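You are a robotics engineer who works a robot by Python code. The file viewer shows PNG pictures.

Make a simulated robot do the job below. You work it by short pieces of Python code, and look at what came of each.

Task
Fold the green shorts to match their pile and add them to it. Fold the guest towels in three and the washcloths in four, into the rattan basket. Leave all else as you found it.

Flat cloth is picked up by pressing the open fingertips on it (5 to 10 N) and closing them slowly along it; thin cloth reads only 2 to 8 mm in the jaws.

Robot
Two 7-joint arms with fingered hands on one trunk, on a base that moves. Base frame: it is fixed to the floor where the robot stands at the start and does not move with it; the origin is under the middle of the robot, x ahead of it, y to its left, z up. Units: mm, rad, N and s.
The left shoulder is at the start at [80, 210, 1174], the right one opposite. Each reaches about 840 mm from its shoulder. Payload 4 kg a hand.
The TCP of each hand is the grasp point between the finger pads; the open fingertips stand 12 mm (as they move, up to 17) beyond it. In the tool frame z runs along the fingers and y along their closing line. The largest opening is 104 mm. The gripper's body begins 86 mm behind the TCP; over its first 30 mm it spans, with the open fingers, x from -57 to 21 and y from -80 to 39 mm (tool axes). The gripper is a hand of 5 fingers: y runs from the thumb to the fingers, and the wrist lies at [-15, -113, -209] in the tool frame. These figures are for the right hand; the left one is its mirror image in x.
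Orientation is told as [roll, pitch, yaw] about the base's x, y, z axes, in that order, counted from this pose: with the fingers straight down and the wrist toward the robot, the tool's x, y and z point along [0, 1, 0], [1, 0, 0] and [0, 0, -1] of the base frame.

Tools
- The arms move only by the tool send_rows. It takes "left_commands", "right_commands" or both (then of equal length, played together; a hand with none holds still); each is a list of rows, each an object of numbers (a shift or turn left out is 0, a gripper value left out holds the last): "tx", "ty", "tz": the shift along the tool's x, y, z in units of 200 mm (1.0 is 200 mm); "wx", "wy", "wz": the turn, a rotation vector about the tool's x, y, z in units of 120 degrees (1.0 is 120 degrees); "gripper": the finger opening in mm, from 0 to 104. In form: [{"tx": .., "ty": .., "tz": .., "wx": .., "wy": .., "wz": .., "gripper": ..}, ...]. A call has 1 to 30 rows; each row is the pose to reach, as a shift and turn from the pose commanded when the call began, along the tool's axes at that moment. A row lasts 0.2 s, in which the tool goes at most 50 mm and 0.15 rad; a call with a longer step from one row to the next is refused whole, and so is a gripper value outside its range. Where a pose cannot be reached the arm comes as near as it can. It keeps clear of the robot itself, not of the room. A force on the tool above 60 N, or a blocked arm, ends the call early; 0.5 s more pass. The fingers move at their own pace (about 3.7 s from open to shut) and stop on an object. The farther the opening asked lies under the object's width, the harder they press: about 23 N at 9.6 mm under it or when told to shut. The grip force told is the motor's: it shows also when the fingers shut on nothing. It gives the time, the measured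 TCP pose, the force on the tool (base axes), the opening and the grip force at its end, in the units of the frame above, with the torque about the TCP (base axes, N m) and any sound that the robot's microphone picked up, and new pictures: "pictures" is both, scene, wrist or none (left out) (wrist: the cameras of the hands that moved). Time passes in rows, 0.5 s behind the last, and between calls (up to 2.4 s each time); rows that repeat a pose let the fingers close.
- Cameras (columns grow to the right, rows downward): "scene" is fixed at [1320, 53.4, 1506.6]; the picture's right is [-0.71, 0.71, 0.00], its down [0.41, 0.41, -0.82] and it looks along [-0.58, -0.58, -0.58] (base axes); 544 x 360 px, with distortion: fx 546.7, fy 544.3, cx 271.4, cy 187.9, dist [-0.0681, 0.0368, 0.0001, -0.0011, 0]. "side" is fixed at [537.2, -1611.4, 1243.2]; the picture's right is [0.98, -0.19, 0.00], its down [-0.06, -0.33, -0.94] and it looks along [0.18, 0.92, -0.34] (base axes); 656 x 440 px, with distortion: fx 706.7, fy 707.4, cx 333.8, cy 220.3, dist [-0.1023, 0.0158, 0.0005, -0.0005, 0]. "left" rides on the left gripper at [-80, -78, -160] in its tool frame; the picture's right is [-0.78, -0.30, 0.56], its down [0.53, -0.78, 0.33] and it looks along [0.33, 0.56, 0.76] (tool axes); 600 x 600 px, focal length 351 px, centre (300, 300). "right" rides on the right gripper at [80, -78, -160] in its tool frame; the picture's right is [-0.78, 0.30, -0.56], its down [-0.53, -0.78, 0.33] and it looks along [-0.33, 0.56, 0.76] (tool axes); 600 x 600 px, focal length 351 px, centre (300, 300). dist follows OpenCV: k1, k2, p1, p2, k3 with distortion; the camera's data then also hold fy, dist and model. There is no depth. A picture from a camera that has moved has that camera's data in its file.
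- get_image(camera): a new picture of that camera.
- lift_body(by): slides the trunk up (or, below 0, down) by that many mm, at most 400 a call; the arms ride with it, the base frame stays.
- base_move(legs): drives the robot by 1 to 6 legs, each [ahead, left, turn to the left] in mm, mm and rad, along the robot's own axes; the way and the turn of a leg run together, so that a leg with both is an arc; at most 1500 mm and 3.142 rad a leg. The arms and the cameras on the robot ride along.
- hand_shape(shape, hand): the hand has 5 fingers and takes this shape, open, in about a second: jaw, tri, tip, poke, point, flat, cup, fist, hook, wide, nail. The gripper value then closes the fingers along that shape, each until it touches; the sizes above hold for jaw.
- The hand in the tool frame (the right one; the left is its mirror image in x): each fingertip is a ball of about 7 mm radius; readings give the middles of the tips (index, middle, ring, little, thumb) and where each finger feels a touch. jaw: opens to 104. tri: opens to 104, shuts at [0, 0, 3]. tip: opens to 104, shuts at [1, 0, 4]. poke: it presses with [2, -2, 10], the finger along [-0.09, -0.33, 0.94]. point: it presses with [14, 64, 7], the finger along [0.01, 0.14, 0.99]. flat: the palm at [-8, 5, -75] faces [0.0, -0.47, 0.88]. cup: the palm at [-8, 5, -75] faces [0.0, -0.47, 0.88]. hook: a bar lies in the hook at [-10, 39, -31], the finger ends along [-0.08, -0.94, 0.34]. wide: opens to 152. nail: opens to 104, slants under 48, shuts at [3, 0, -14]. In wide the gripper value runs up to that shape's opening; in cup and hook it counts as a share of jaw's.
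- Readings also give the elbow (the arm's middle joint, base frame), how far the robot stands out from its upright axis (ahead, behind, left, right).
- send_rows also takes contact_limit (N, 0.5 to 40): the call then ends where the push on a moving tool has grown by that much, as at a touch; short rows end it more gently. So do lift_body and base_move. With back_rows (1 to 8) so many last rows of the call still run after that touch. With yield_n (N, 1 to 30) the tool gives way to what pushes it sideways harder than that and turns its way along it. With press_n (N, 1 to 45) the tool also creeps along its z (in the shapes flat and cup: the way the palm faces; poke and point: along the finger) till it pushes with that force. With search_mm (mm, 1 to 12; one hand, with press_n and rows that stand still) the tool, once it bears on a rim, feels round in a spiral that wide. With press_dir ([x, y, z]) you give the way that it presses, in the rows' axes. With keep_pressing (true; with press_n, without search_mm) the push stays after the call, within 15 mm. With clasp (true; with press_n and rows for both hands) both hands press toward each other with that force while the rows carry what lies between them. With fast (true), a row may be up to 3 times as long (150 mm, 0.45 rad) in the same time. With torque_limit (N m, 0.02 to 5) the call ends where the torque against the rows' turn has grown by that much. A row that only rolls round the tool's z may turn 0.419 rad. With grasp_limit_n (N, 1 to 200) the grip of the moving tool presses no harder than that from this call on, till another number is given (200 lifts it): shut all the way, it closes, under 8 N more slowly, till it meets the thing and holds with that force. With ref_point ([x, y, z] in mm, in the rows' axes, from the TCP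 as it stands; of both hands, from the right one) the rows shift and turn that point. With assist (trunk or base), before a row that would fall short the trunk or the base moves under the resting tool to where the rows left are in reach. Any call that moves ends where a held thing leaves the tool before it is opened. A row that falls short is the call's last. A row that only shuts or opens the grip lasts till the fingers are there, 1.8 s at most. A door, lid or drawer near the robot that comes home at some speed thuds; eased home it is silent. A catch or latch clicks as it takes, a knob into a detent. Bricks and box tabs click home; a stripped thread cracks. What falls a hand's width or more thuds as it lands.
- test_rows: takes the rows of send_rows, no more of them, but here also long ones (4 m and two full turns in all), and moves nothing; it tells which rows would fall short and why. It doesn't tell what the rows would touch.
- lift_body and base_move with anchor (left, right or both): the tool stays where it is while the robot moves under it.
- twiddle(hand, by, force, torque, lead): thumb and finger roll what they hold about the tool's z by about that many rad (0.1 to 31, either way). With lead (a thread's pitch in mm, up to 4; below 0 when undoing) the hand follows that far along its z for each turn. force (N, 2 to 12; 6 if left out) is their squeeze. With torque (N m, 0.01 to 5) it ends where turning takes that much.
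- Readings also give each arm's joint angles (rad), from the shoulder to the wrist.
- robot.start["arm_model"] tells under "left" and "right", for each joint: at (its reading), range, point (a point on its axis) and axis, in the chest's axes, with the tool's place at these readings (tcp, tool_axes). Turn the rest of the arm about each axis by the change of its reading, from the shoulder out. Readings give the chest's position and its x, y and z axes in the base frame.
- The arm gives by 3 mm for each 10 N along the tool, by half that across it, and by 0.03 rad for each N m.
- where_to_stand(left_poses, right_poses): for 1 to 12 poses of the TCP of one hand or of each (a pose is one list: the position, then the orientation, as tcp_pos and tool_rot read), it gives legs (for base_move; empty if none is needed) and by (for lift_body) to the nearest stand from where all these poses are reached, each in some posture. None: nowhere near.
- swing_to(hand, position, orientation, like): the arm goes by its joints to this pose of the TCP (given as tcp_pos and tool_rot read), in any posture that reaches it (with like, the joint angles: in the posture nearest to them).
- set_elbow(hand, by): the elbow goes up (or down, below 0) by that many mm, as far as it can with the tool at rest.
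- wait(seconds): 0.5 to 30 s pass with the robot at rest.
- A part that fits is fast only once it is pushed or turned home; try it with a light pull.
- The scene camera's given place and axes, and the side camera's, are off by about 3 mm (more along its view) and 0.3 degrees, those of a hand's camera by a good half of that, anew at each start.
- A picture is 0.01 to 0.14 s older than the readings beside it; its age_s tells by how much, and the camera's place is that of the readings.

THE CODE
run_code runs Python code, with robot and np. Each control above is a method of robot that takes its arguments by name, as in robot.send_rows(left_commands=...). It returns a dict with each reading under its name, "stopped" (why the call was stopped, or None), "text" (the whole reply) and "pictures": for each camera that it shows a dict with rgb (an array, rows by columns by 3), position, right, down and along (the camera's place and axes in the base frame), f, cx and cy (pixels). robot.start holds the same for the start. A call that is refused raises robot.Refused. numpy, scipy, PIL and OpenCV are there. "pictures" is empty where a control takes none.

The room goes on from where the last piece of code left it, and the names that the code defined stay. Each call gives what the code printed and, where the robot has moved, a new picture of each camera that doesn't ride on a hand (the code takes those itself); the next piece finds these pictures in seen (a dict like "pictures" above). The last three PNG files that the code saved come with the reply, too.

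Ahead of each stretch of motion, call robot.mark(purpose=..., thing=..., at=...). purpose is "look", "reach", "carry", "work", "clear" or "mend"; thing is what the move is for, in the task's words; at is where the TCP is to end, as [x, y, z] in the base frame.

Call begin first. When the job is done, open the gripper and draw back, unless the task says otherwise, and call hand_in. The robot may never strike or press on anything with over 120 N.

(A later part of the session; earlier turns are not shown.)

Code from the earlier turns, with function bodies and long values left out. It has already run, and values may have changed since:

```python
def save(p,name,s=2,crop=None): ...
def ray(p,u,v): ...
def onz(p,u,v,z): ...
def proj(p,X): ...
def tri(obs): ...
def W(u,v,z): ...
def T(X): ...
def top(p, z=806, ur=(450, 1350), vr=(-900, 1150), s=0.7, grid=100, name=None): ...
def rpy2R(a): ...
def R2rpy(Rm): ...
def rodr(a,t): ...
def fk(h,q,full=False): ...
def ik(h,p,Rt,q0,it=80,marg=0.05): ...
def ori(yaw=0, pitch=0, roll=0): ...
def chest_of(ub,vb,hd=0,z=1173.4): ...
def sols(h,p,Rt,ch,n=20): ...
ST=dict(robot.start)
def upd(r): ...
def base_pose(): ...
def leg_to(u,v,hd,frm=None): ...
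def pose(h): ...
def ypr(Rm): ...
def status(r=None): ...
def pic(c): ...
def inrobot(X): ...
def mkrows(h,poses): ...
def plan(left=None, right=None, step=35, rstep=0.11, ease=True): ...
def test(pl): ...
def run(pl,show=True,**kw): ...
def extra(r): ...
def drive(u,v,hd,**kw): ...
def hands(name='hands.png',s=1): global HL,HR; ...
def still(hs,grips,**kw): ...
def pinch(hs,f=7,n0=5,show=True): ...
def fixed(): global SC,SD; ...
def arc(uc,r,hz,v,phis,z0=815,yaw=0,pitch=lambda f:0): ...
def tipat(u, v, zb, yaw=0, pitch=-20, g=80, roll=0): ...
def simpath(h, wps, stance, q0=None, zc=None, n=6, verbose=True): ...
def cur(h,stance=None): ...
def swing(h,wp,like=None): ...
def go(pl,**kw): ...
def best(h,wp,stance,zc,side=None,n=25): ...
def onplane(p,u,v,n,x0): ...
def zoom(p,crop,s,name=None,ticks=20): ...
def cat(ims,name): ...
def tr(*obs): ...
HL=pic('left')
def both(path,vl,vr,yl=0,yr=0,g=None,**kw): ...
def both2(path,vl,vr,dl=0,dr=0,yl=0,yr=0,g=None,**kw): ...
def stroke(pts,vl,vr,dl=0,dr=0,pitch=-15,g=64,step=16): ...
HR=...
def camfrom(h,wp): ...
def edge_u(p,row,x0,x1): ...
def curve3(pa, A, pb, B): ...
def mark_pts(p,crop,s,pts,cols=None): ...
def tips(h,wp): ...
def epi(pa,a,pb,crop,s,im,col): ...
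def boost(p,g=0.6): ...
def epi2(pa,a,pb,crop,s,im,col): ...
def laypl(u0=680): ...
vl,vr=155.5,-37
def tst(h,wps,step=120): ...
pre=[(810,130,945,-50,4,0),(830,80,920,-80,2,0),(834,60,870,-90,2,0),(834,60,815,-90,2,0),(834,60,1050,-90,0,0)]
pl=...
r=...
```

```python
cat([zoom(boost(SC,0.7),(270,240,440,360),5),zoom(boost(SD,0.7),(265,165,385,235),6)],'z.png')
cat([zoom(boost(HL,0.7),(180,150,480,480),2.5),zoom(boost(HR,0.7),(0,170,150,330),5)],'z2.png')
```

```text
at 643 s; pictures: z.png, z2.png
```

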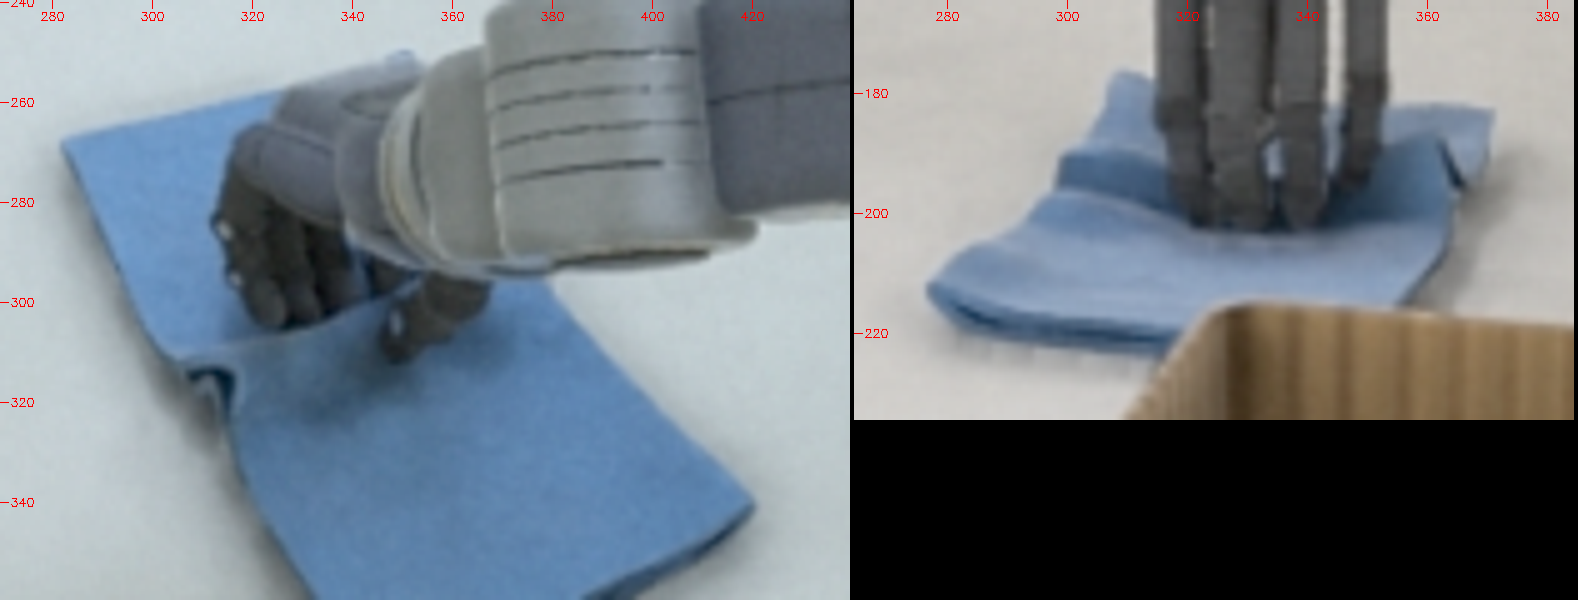

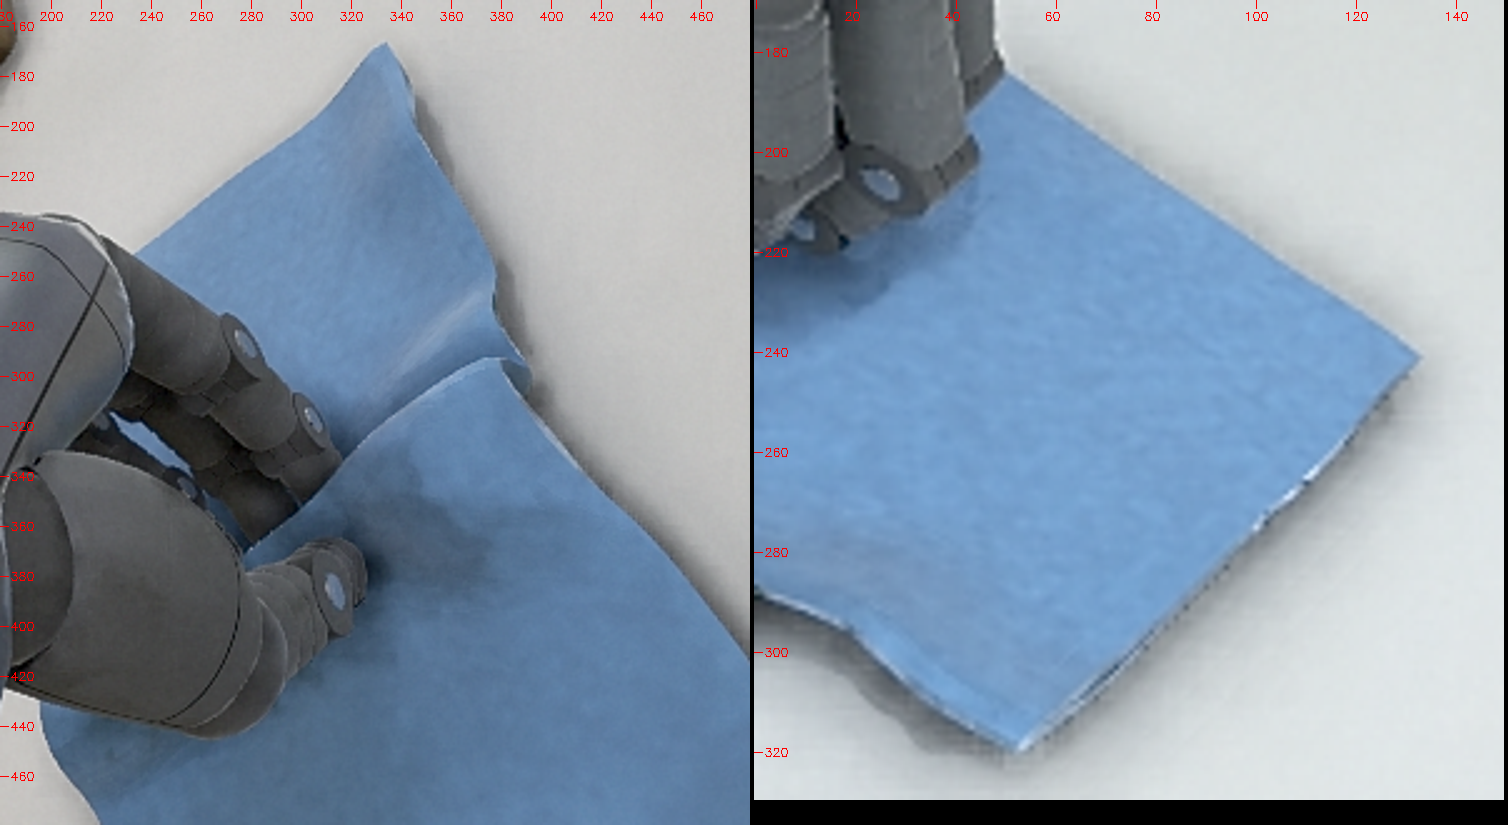

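```python
robot.mark(purpose='work',thing='blue washcloth',at=W(850,40,1050).tolist())
r=go(plan(left=[(834,56,850,-90,2,0),(836,54,920,-90,0,0),(840,50,975,-90,0,0)],step=22))
hands('hands.png',1.0); fixed()
cat([zoom(boost(SC,0.7),(240,160,440,360),4),zoom(boost(SD,0.7),(245,75,405,235),5)],'z.png')
```

```text
t 646.2 base [ 3.571e+02  6.130e+01 -1.000e-01] chest z 1324.1
l [839.5  50.9 969. ] ypr [-89.8  -0.2  -0.1] F [-2.8  1.5 -1.8] w 6.6 g 23.1 elb [ 692.  409. 1250.] q [ 0.42  1.31 -1.76  1.29  1.86 -0.85 -0.89]
r [ 700.  -200.1 1029.5] ypr [-0.2 12.1  0.2] F [-0.7 -1.4  0.2] w 41.0 g 0.1 elb [ 431. -444. 1369.] q [ 1.54  1.67 -2.42  2.44 -0.19 -0.83  1.79]
  | left joints allow a turn about the tool's z of: [2.094, -0.349]
at 647 s; pictures: scene, side, hands.png, z.png
```

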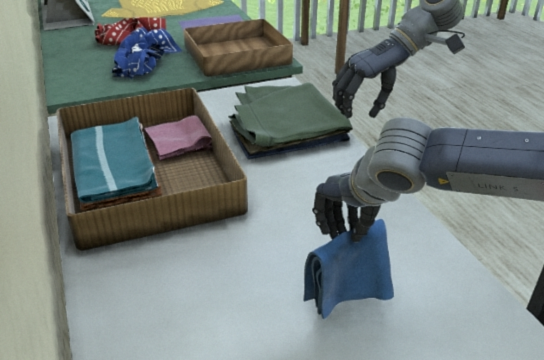

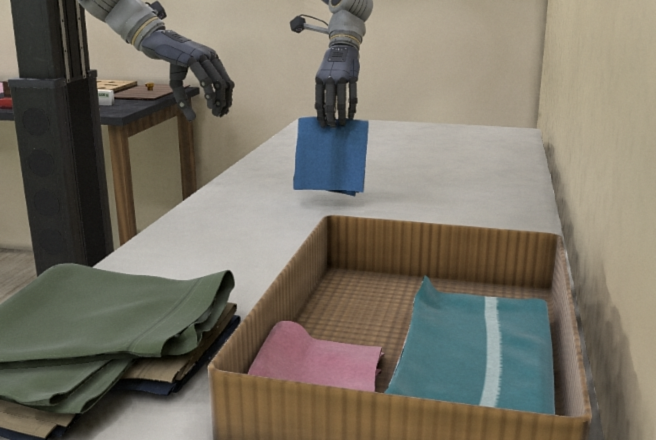

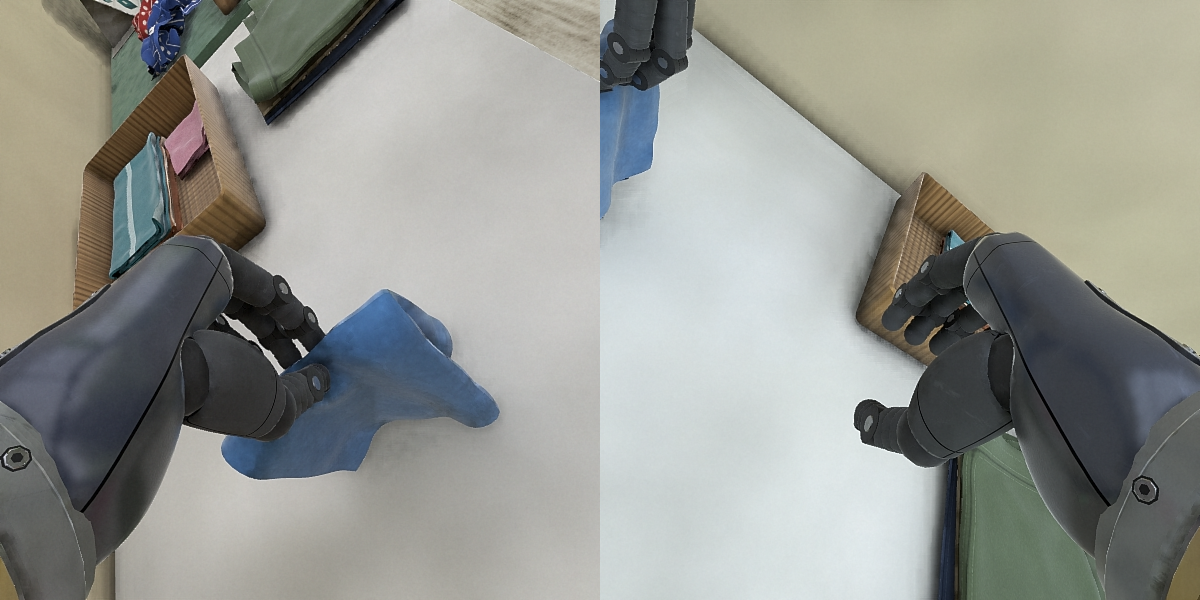

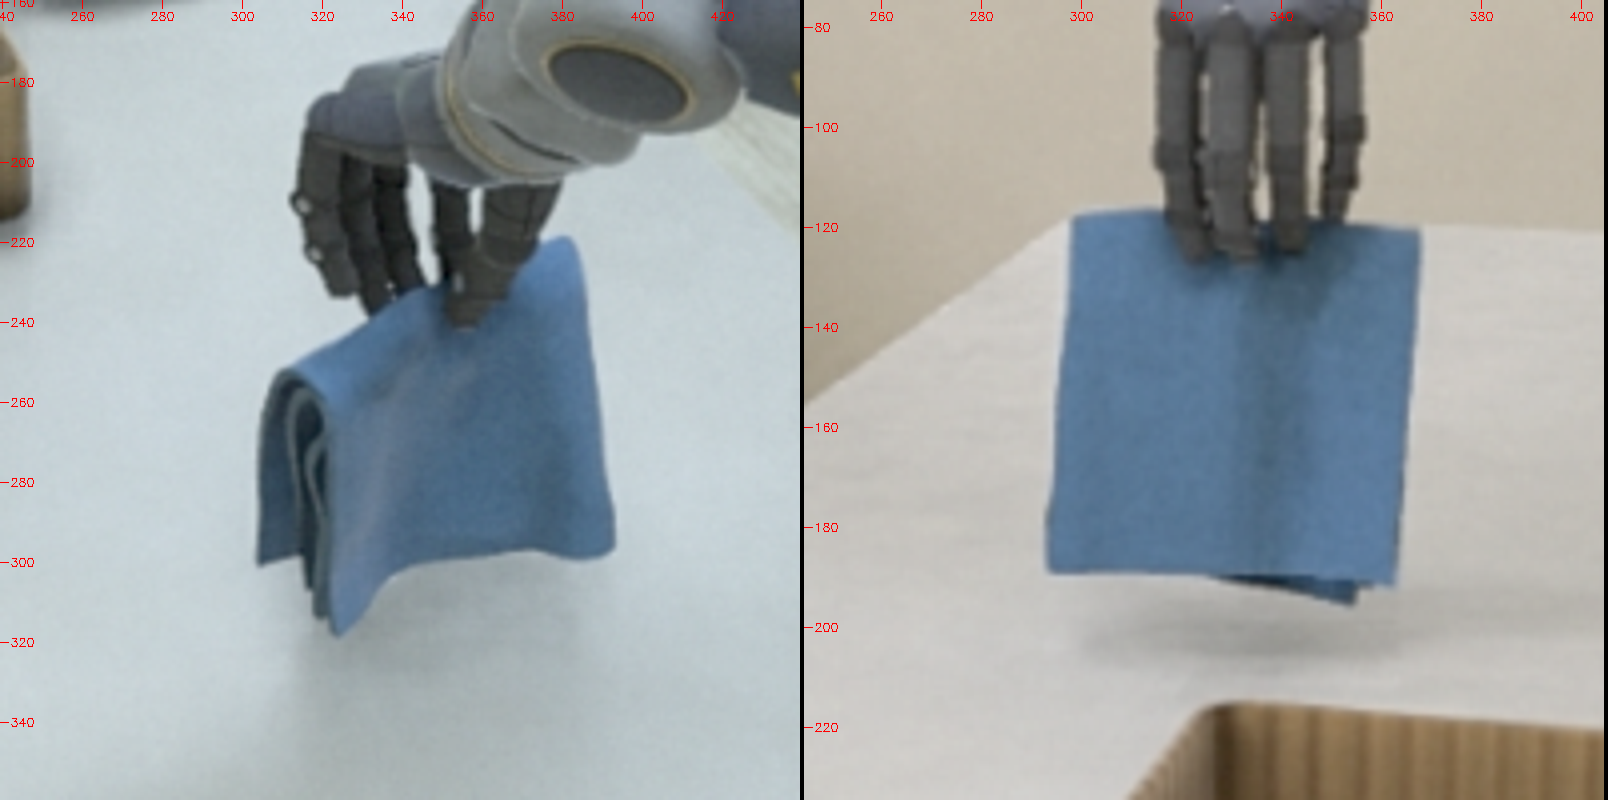

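```python
tcp=T(ST['left_tcp_pos']); print('tcp',tcp.round())
for n,o in dict(fing_far=((SC,304,301),(SD,363,192)),thumb_far=((SC,324,318),(SD,354,195)),thumb_near=((SC,393,298),(HL,497,418)),fing_near=((HL,448,355),(SD,293,189)),top_near=((SC,380,219),(SD,298,118)),top_far=((SC,311,252),(SD,368,121))).items():
    X,e=tr(*o); print(n,(np.array(X)-tcp).round(),e)
cat([top(SC,812,(860,1300),(-760,-220),1.5,50),top(SD,812,(860,1300),(-760,-220),1.5,50)],'top.png')
```

```text
tcp [839.  51. 969.]
fing_far [  71.  -14. -131.] [1.2, 1.2]
thumb_far [  47.   17. -149.] [1.8, 1.8]
thumb_near [ -60.   46. -115.] [2.1, 2.1]
fing_near [ -63.  -12. -135.] [8.6, 8.6]
top_near [-56. -17.   6.] [2.7, 2.7]
top_far [74. 12.  2.] [2.6, 2.6]
at 647 s; pictures: top.png
```

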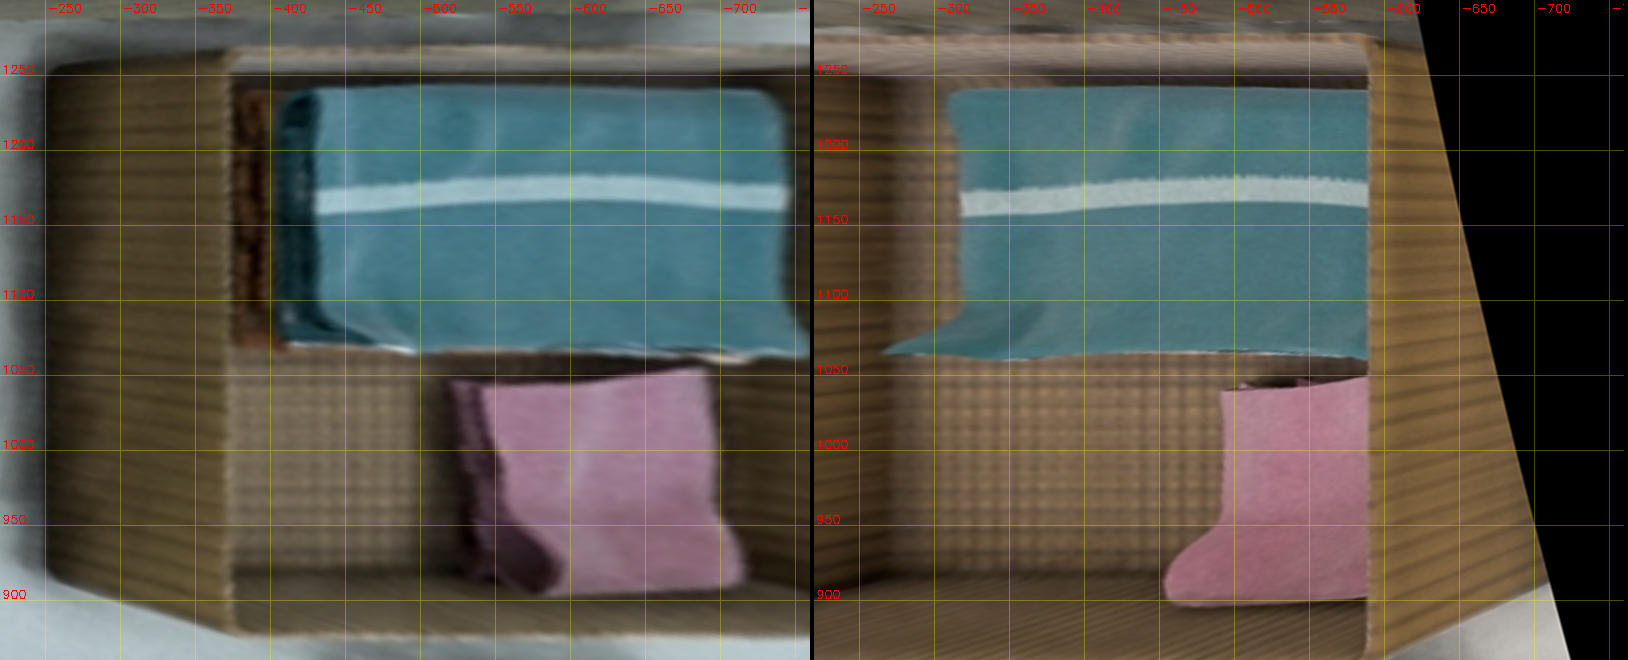

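```python
robot.mark(purpose='carry',thing='blue washcloth',at=W(985,-472,833).tolist())
r=go(plan(left=[(850,80,1025,-90,0,0),(880,190,1065,-90,0,0)],step=32),show=False)
drive(455,-478,0)
hands('hands.png',1.0); fixed()
cat([zoom(boost(SC,0.7),(40,20,280,260),3.5),zoom(boost(SD,0.7),(200,100,580,440),2.4)],'z.png')
```

```text
t 652.1 base [ 451.4 -482.1    0.6] chest z 1324.0
l [ 979.8 -345.8 1065.9] ypr [-89.1  -0.2  -0.2] F [-1.3 -0.3 -1.6] w 6.6 g 22.9 elb [ 745.  -57. 1293.] q [ 0.7   1.46 -1.6   1.26  2.06 -1.19 -1.14]
r [ 804.8 -738.4 1029.2] ypr [ 0.5 12.1  0.3] F [-0.6 -0.1  0.4] w 41.0 g 0.0 elb [ 540. -985. 1369.] q [ 1.53  1.67 -2.42  2.44 -0.18 -0.84  1.79]
at 653 s; pictures: scene, side, hands.png, z.png
```

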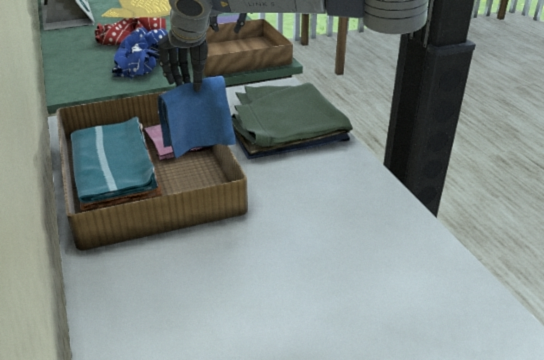

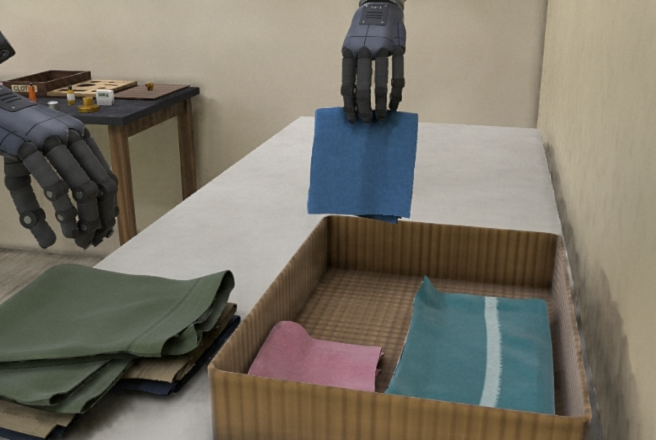

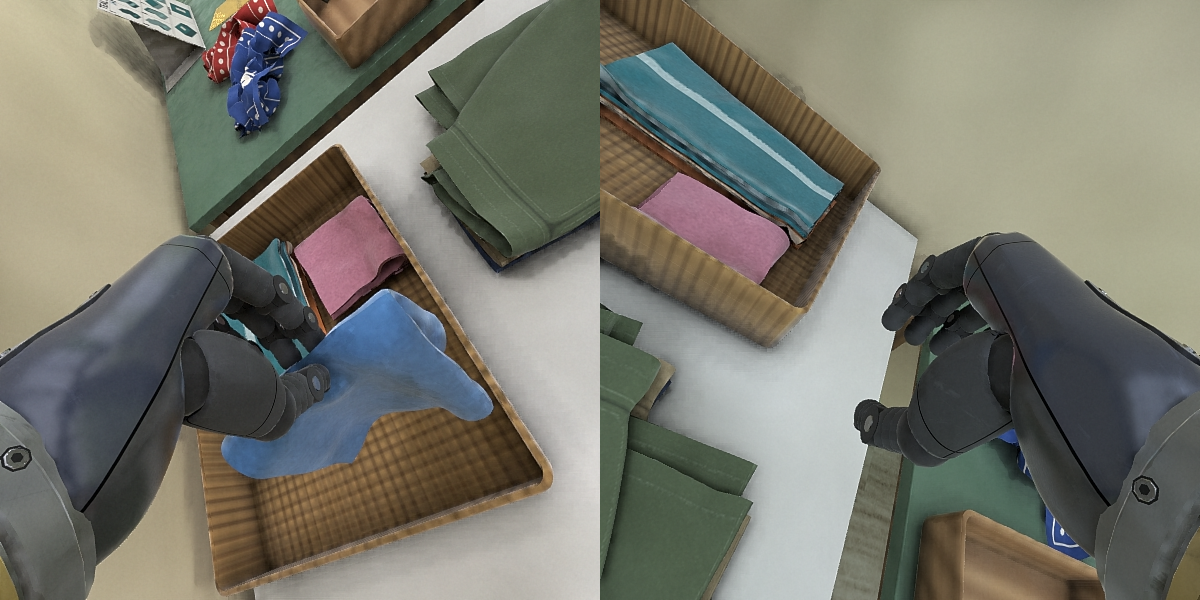

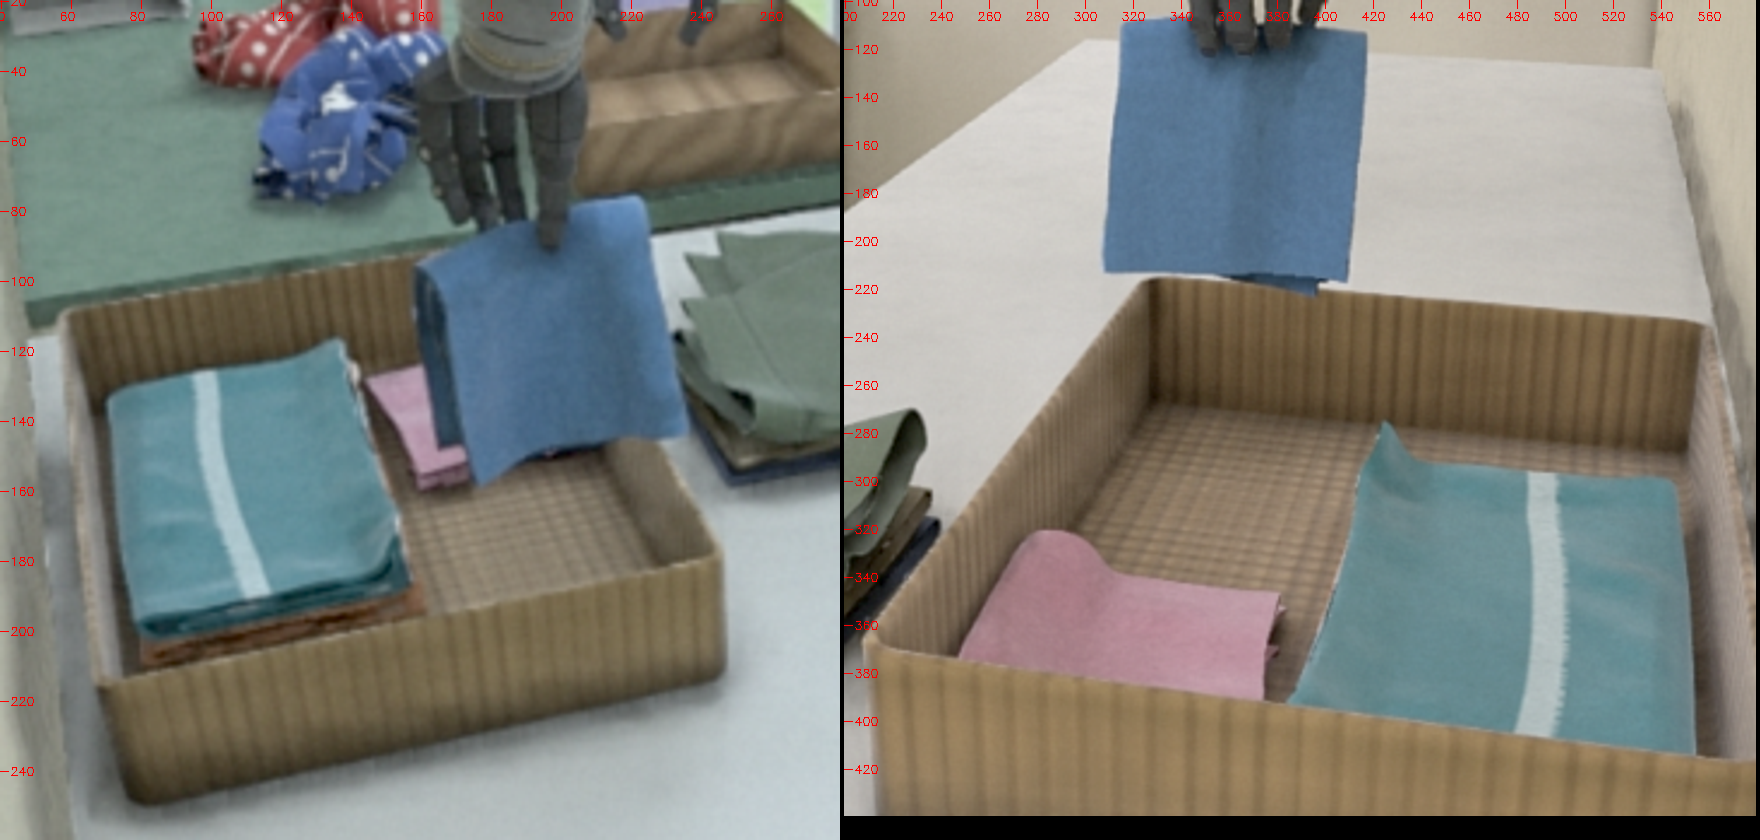

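```python
robot.mark(purpose='carry',thing='blue washcloth',at=W(986,-470,834).tolist())
path=[(-326,1010,0),(-321,964,-5),(-338,942,-10),(-378,922,-15),(-420,893,-20),(-453,858,-22),(-470,834,-22)]
r=go(plan(left=[(986,v,z,-90,p,0) for v,z,p in path],step=18))
hands('hands.png',1.0); fixed()
cat([zoom(boost(SC,0.7),(100,80,260,240),5),zoom(boost(SD,0.7),(240,220,460,420),4)],'z.png')
```

```text
t 657.6 base [ 4.558e+02 -4.770e+02  4.000e-01] chest z 1324.8
l [ 986.3 -469.3  834.6] ypr [-89.9 -22.1   0.1] F [-4.2  1.4 -0.7] w 3.1 g 22.7 elb [ 811. -251. 1211.] q [-0.03  1.16 -1.84  0.64  1.77 -0.93 -0.98]
r [ 804.9 -736.8 1029.4] ypr [ 0.5 12.1  0.2] F [-1.   0.3  0.8] w 41.0 g 0.1 elb [ 540. -984. 1369.] q [ 1.54  1.67 -2.42  2.43 -0.19 -0.84  1.79]
  | left joints allow a turn about the tool's z of: [0.349, -0.524]
at 658 s; pictures: scene, side, hands.png, z.png
```

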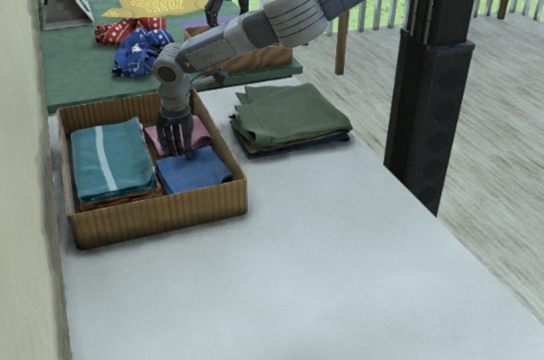

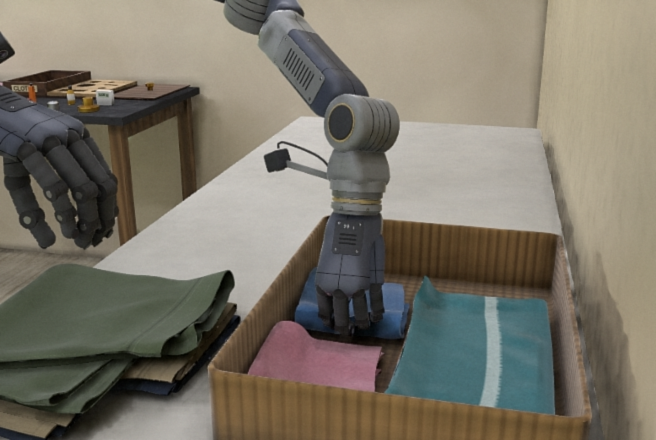

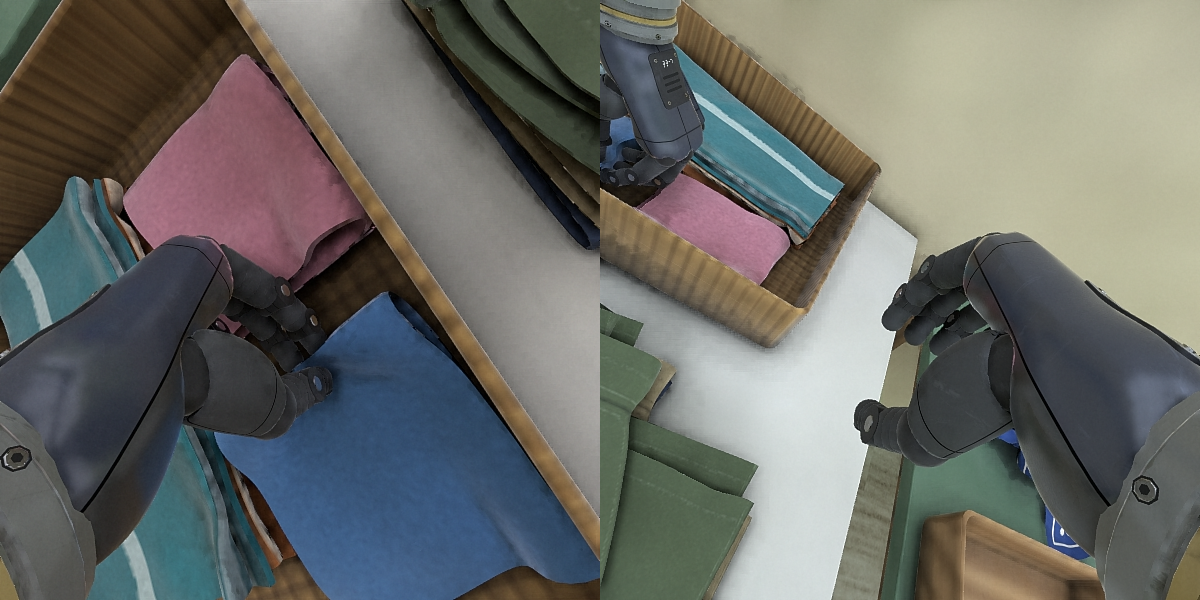

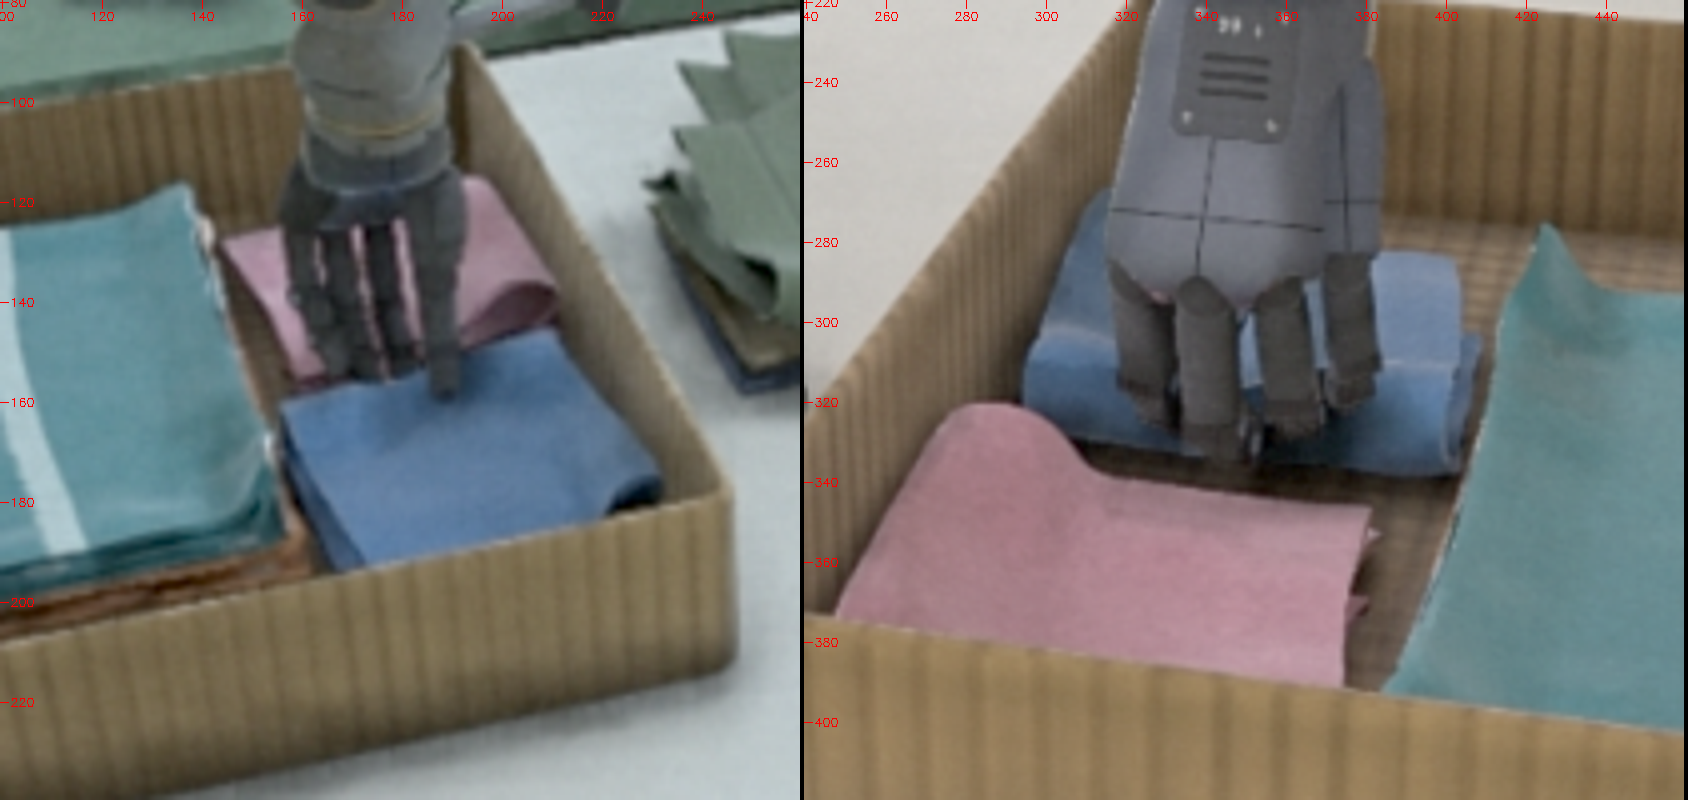

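```python
robot.mark(purpose='clear',thing='blue washcloth',at=W(985,-450,985).tolist())
r=still(['left'],[12,18,24])
r=go(plan(left=[(986,-476,860,-90,-20,0,26),(986,-474,910,-90,-12,0,32),(990,-440,975,-90,0,0,40)],step=26))
hands('hands.png',1.0); fixed()
cat([zoom(boost(SC,0.7),(100,80,260,240),5),zoom(boost(SD,0.7),(240,220,460,420),4)],'z.png')
zoom(boost(HL,0.7),(150,100,600,600),2,'z2.png');
```

```text
t 662.0 base [ 4.558e+02 -4.770e+02  4.000e-01] chest z 1323.4
l [ 990.3 -439.1  974.7] ypr [-90.    0.    0.1] F [-2.9  0.9 -1.7] w 38.2 g 0.0 elb [ 785. -125. 1241.] q [ 0.43  1.29 -1.65  1.09  1.94 -1.01 -1.12]
r [ 805.  -736.6 1029.5] ypr [ 0.5 12.1  0.2] F [-1.4  0.1  0.5] w 41.0 g 0.1 elb [ 540. -984. 1369.] q [ 1.54  1.67 -2.42  2.44 -0.18 -0.83  1.79]
  | left joints allow a turn about the tool's z of: [1.047, -0.524]
at 662 s; pictures: scene, side, hands.png, z.png, z2.png
```

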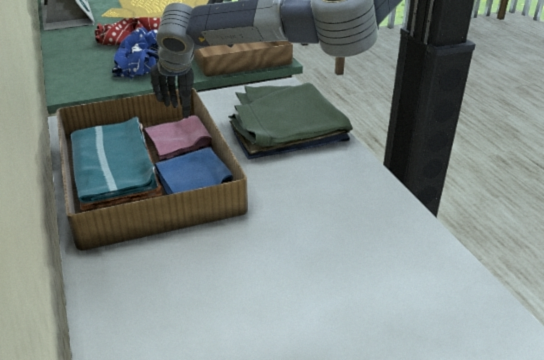

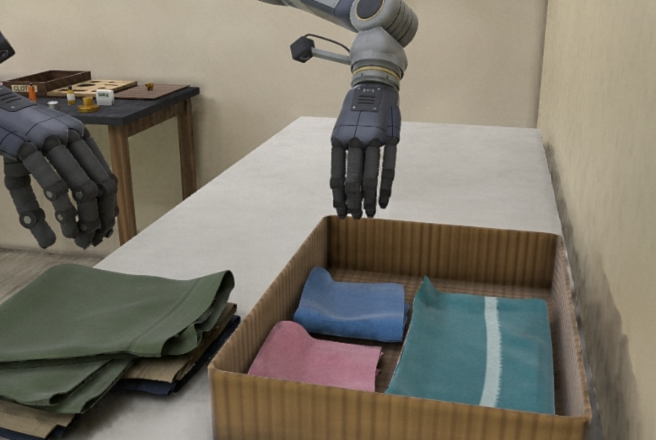

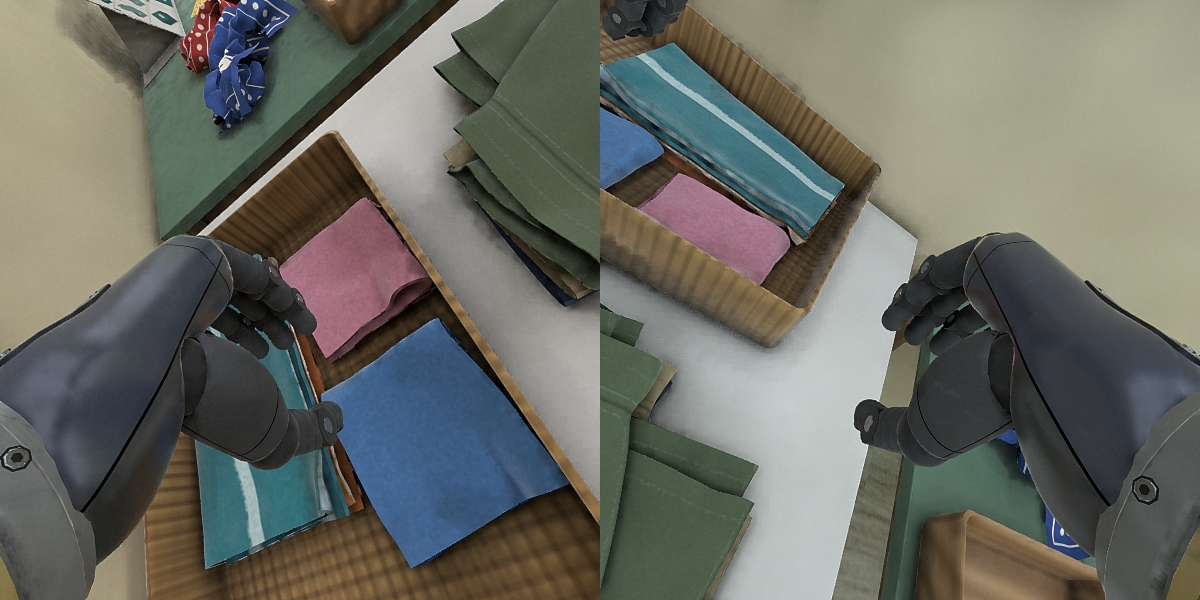

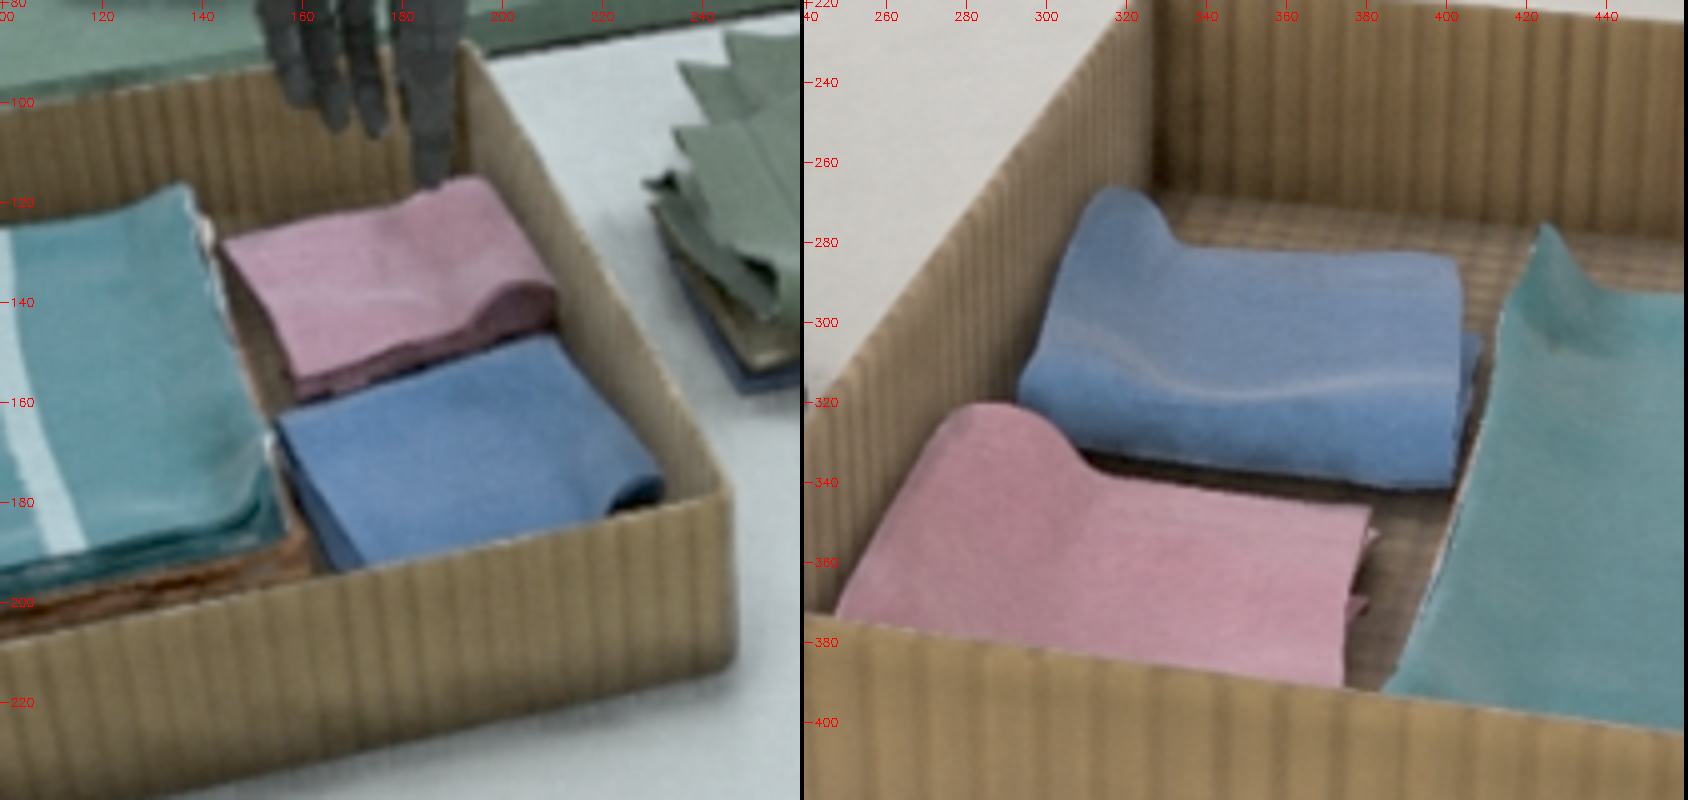

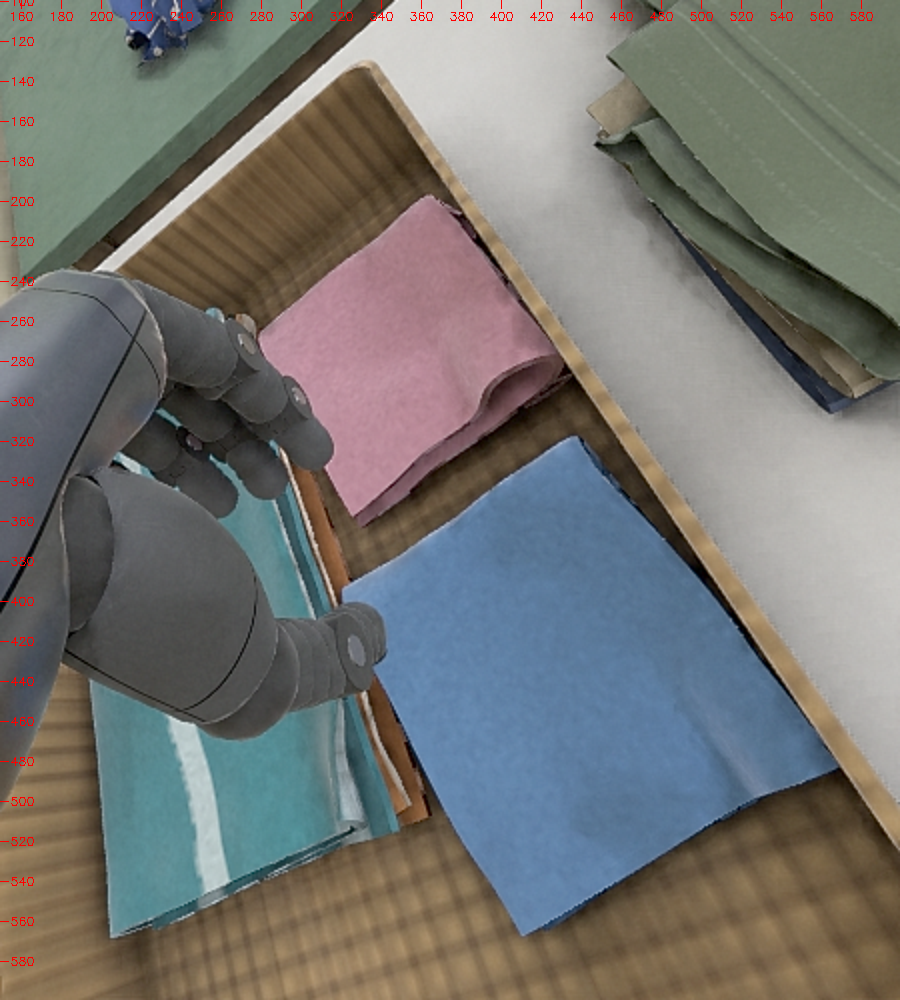

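```python
print('blue top far corner',tr((HL,411,567),(SD,402,284)))
for z in (810,814,820): print(z,'blue low far corner',T(onz(SD,408,303,z)).round(),'pink low far',T(onz(SD,380,370,z)).round(),'pink 2nd',T(onz(SD,383,353,z)).round())
print('blue fold far',tr((HL,321,394),(SC,155,162)), 'fold near',tr((HL,438,318),(SC,210,147)))
print('blue hem near',tr((SC,229,174),(SD,318,267)))
print('pink top far',tr((HL,327,358),(SD,381,346)),tr((HL,327,358),(SC,159,156)), 'pink fold far',tr((HL,280,266),(SC,144,128)),'pink fold near',tr((HL,364,198),(SC,194,115)))
cat([zoom(boost(SD,0.6),(350,270,430,400),7,ticks=10),zoom(boost(HL,0.6),(310,260,450,380),6,ticks=10)],'z.png')
cat([top(HL,822,(880,1120),(-720,-280),2.2,50)],'top.png')
```

```text
blue top far corner ([1040.0, -328.0, 822.0], [0.2, 0.2])
810 blue low far corner [1054. -361.  810.] pink low far [1047. -541.  810.] pink 2nd [1044. -502.  810.]
814 blue low far corner [1055. -369.  814.] pink low far [1048. -547.  814.] pink 2nd [1045. -509.  814.]
820 blue low far corner [1056. -381.  820.] pink low far [1050. -557.  820.] pink 2nd [1047. -519.  820.]
blue fold far ([1060.0, -476.0, 833.0], [2.5, 2.5]) fold near ([929.0, -479.0, 845.0], [2.2, 2.2])
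blue hem near ([923.0, -352.0, 847.0], [0.5, 0.5])
pink top far ([1042.0, -509.0, 823.0], [0.0, 0.0]) ([1045.0, -510.0, 826.0], [3.5, 3.5]) pink fold far ([1057.0, -649.0, 830.0], [3.6, 3.6]) pink fold near ([928.0, -634.0, 852.0], [3.9, 3.9])
at 662 s; pictures: z.png, top.png
```

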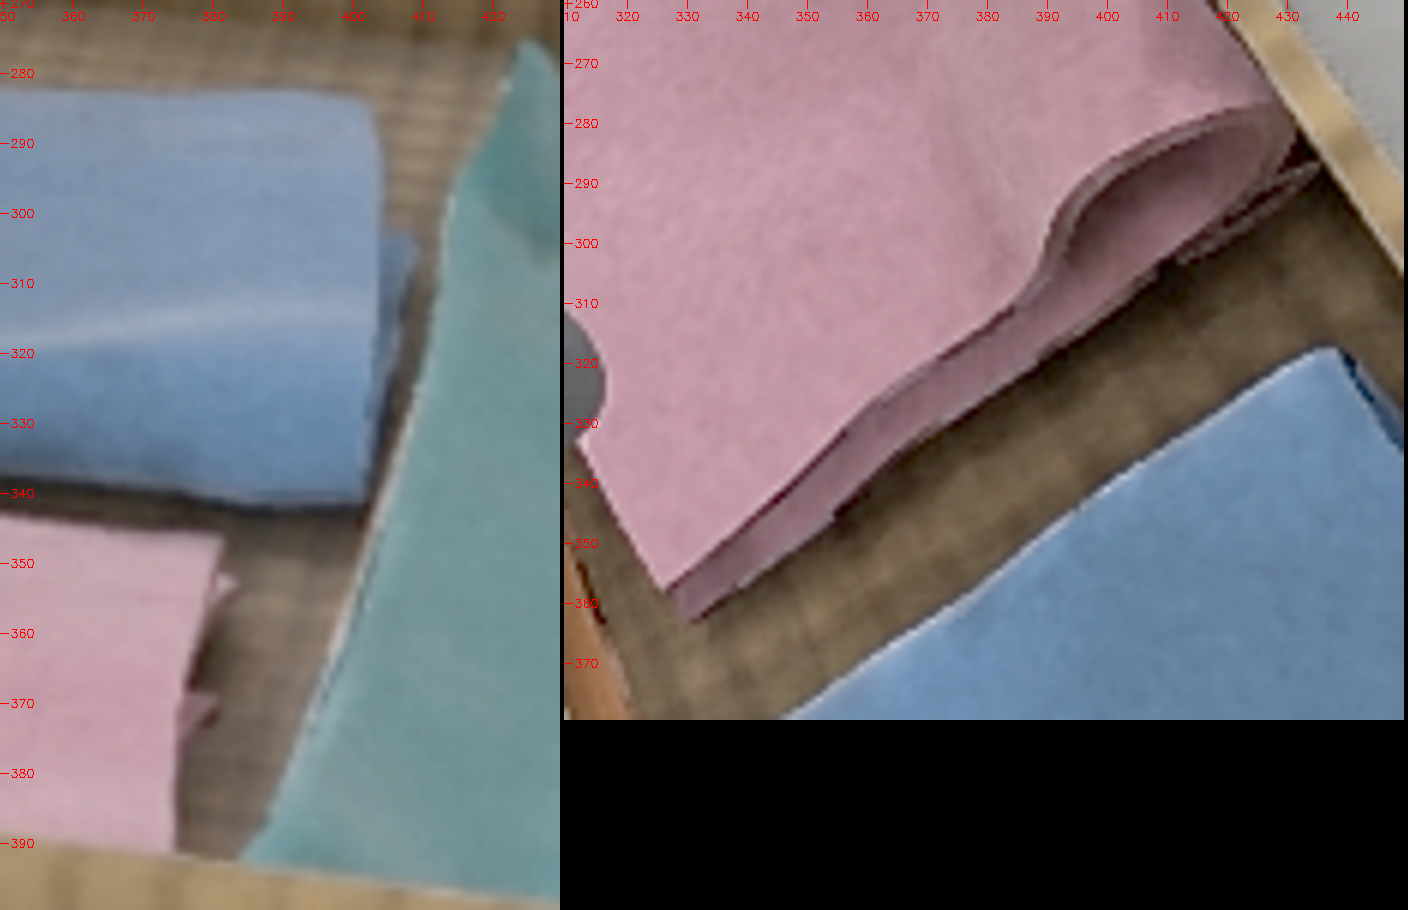

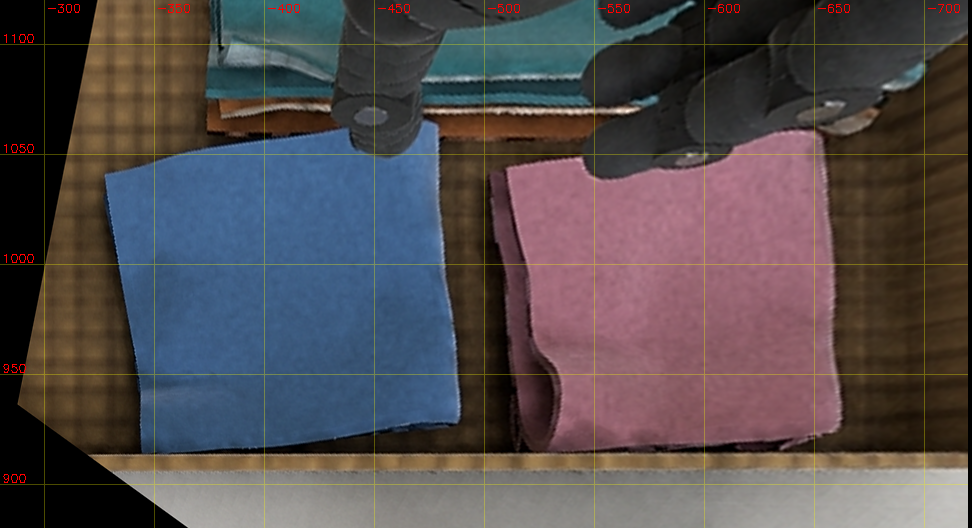

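```python
PP=(1005,-524,820,5,2,5,36)
tp=tips('left',PP); print([t.round().tolist() for t in tp])
up=[(1005,-530,850,4,2,7),(1005,-548,890,2,2,10),(1005,-580,925,-2,2,12),(1005,-620,946,-6,2,12),(1005,-660,952,-10,2,12)]
dn=[(1005,-655,932,-10,2,12),(1005,-625,908,-10,2,12),(1005,-592,878,-9,2,10),(1005,-562,846,-8,2,7),(1005,-545,826,-8,2,5)]
pre=[(1000,-470,960,-55,6,0,36),(1005,-510,915,-15,4,3,36),(1005,-524,870,5,2,5,36)]
Rr=[(760,-770,1045,0,12,0,42),(720,-790,1055,0,12,0,42),(710,-795,1058,0,12,0,42)]
pl=plan(left=pre+[PP]+up+dn,right=Rr+[Rr[-1]]*11,step=30); test(pl)
cols=[(255,0,0)]+[(0,255,0)]*3
cat([mark_pts(boost(HL,0.7),(270,180,450,400),4,tp,cols),mark_pts(boost(SC,0.7),(130,100,230,200),7,tp,cols)],'z.png')
```

```text
[[980.0, -526.0, 817.0], [1031.0, -527.0, 817.0], [1030.0, -511.0, 818.0], [1028.0, -494.0, 823.0]]
32 rows: right hand would fall short: row 6, 7, 8, 9, 10, 11, 12, 13, 14, 15, 16, 17, 18, 19, 20, 21, 22, 23, 24, 25, 26, 27, 28, 29, 30 (row 6: the arm would meet the robot's body; short by 7.0 mm and 0.0 rad; another posture of the arm reaches the last pose; with assist the robot looks for a place from which the rows are in reach)
left fingertips at the last pose, as now bent (base frame): [[702.0, -937.0, 823.0], [712.0, -922.0, 824.0], [721.0, -909.0, 829.0], [730.0, -898.0, 843.0], [659.0, -902.0, 822.0]]
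right fingertips at the last pose, as now bent (base frame): [[339.0, -1026.0, 1059.0], [332.0, -1041.0, 1059.0], [325.0, -1057.0, 1063.0], [317.0, -1069.0, 1076.0], [286.0, -1008.0, 1049.0]]
at 662 s; pictures: scene, side, z.png
```

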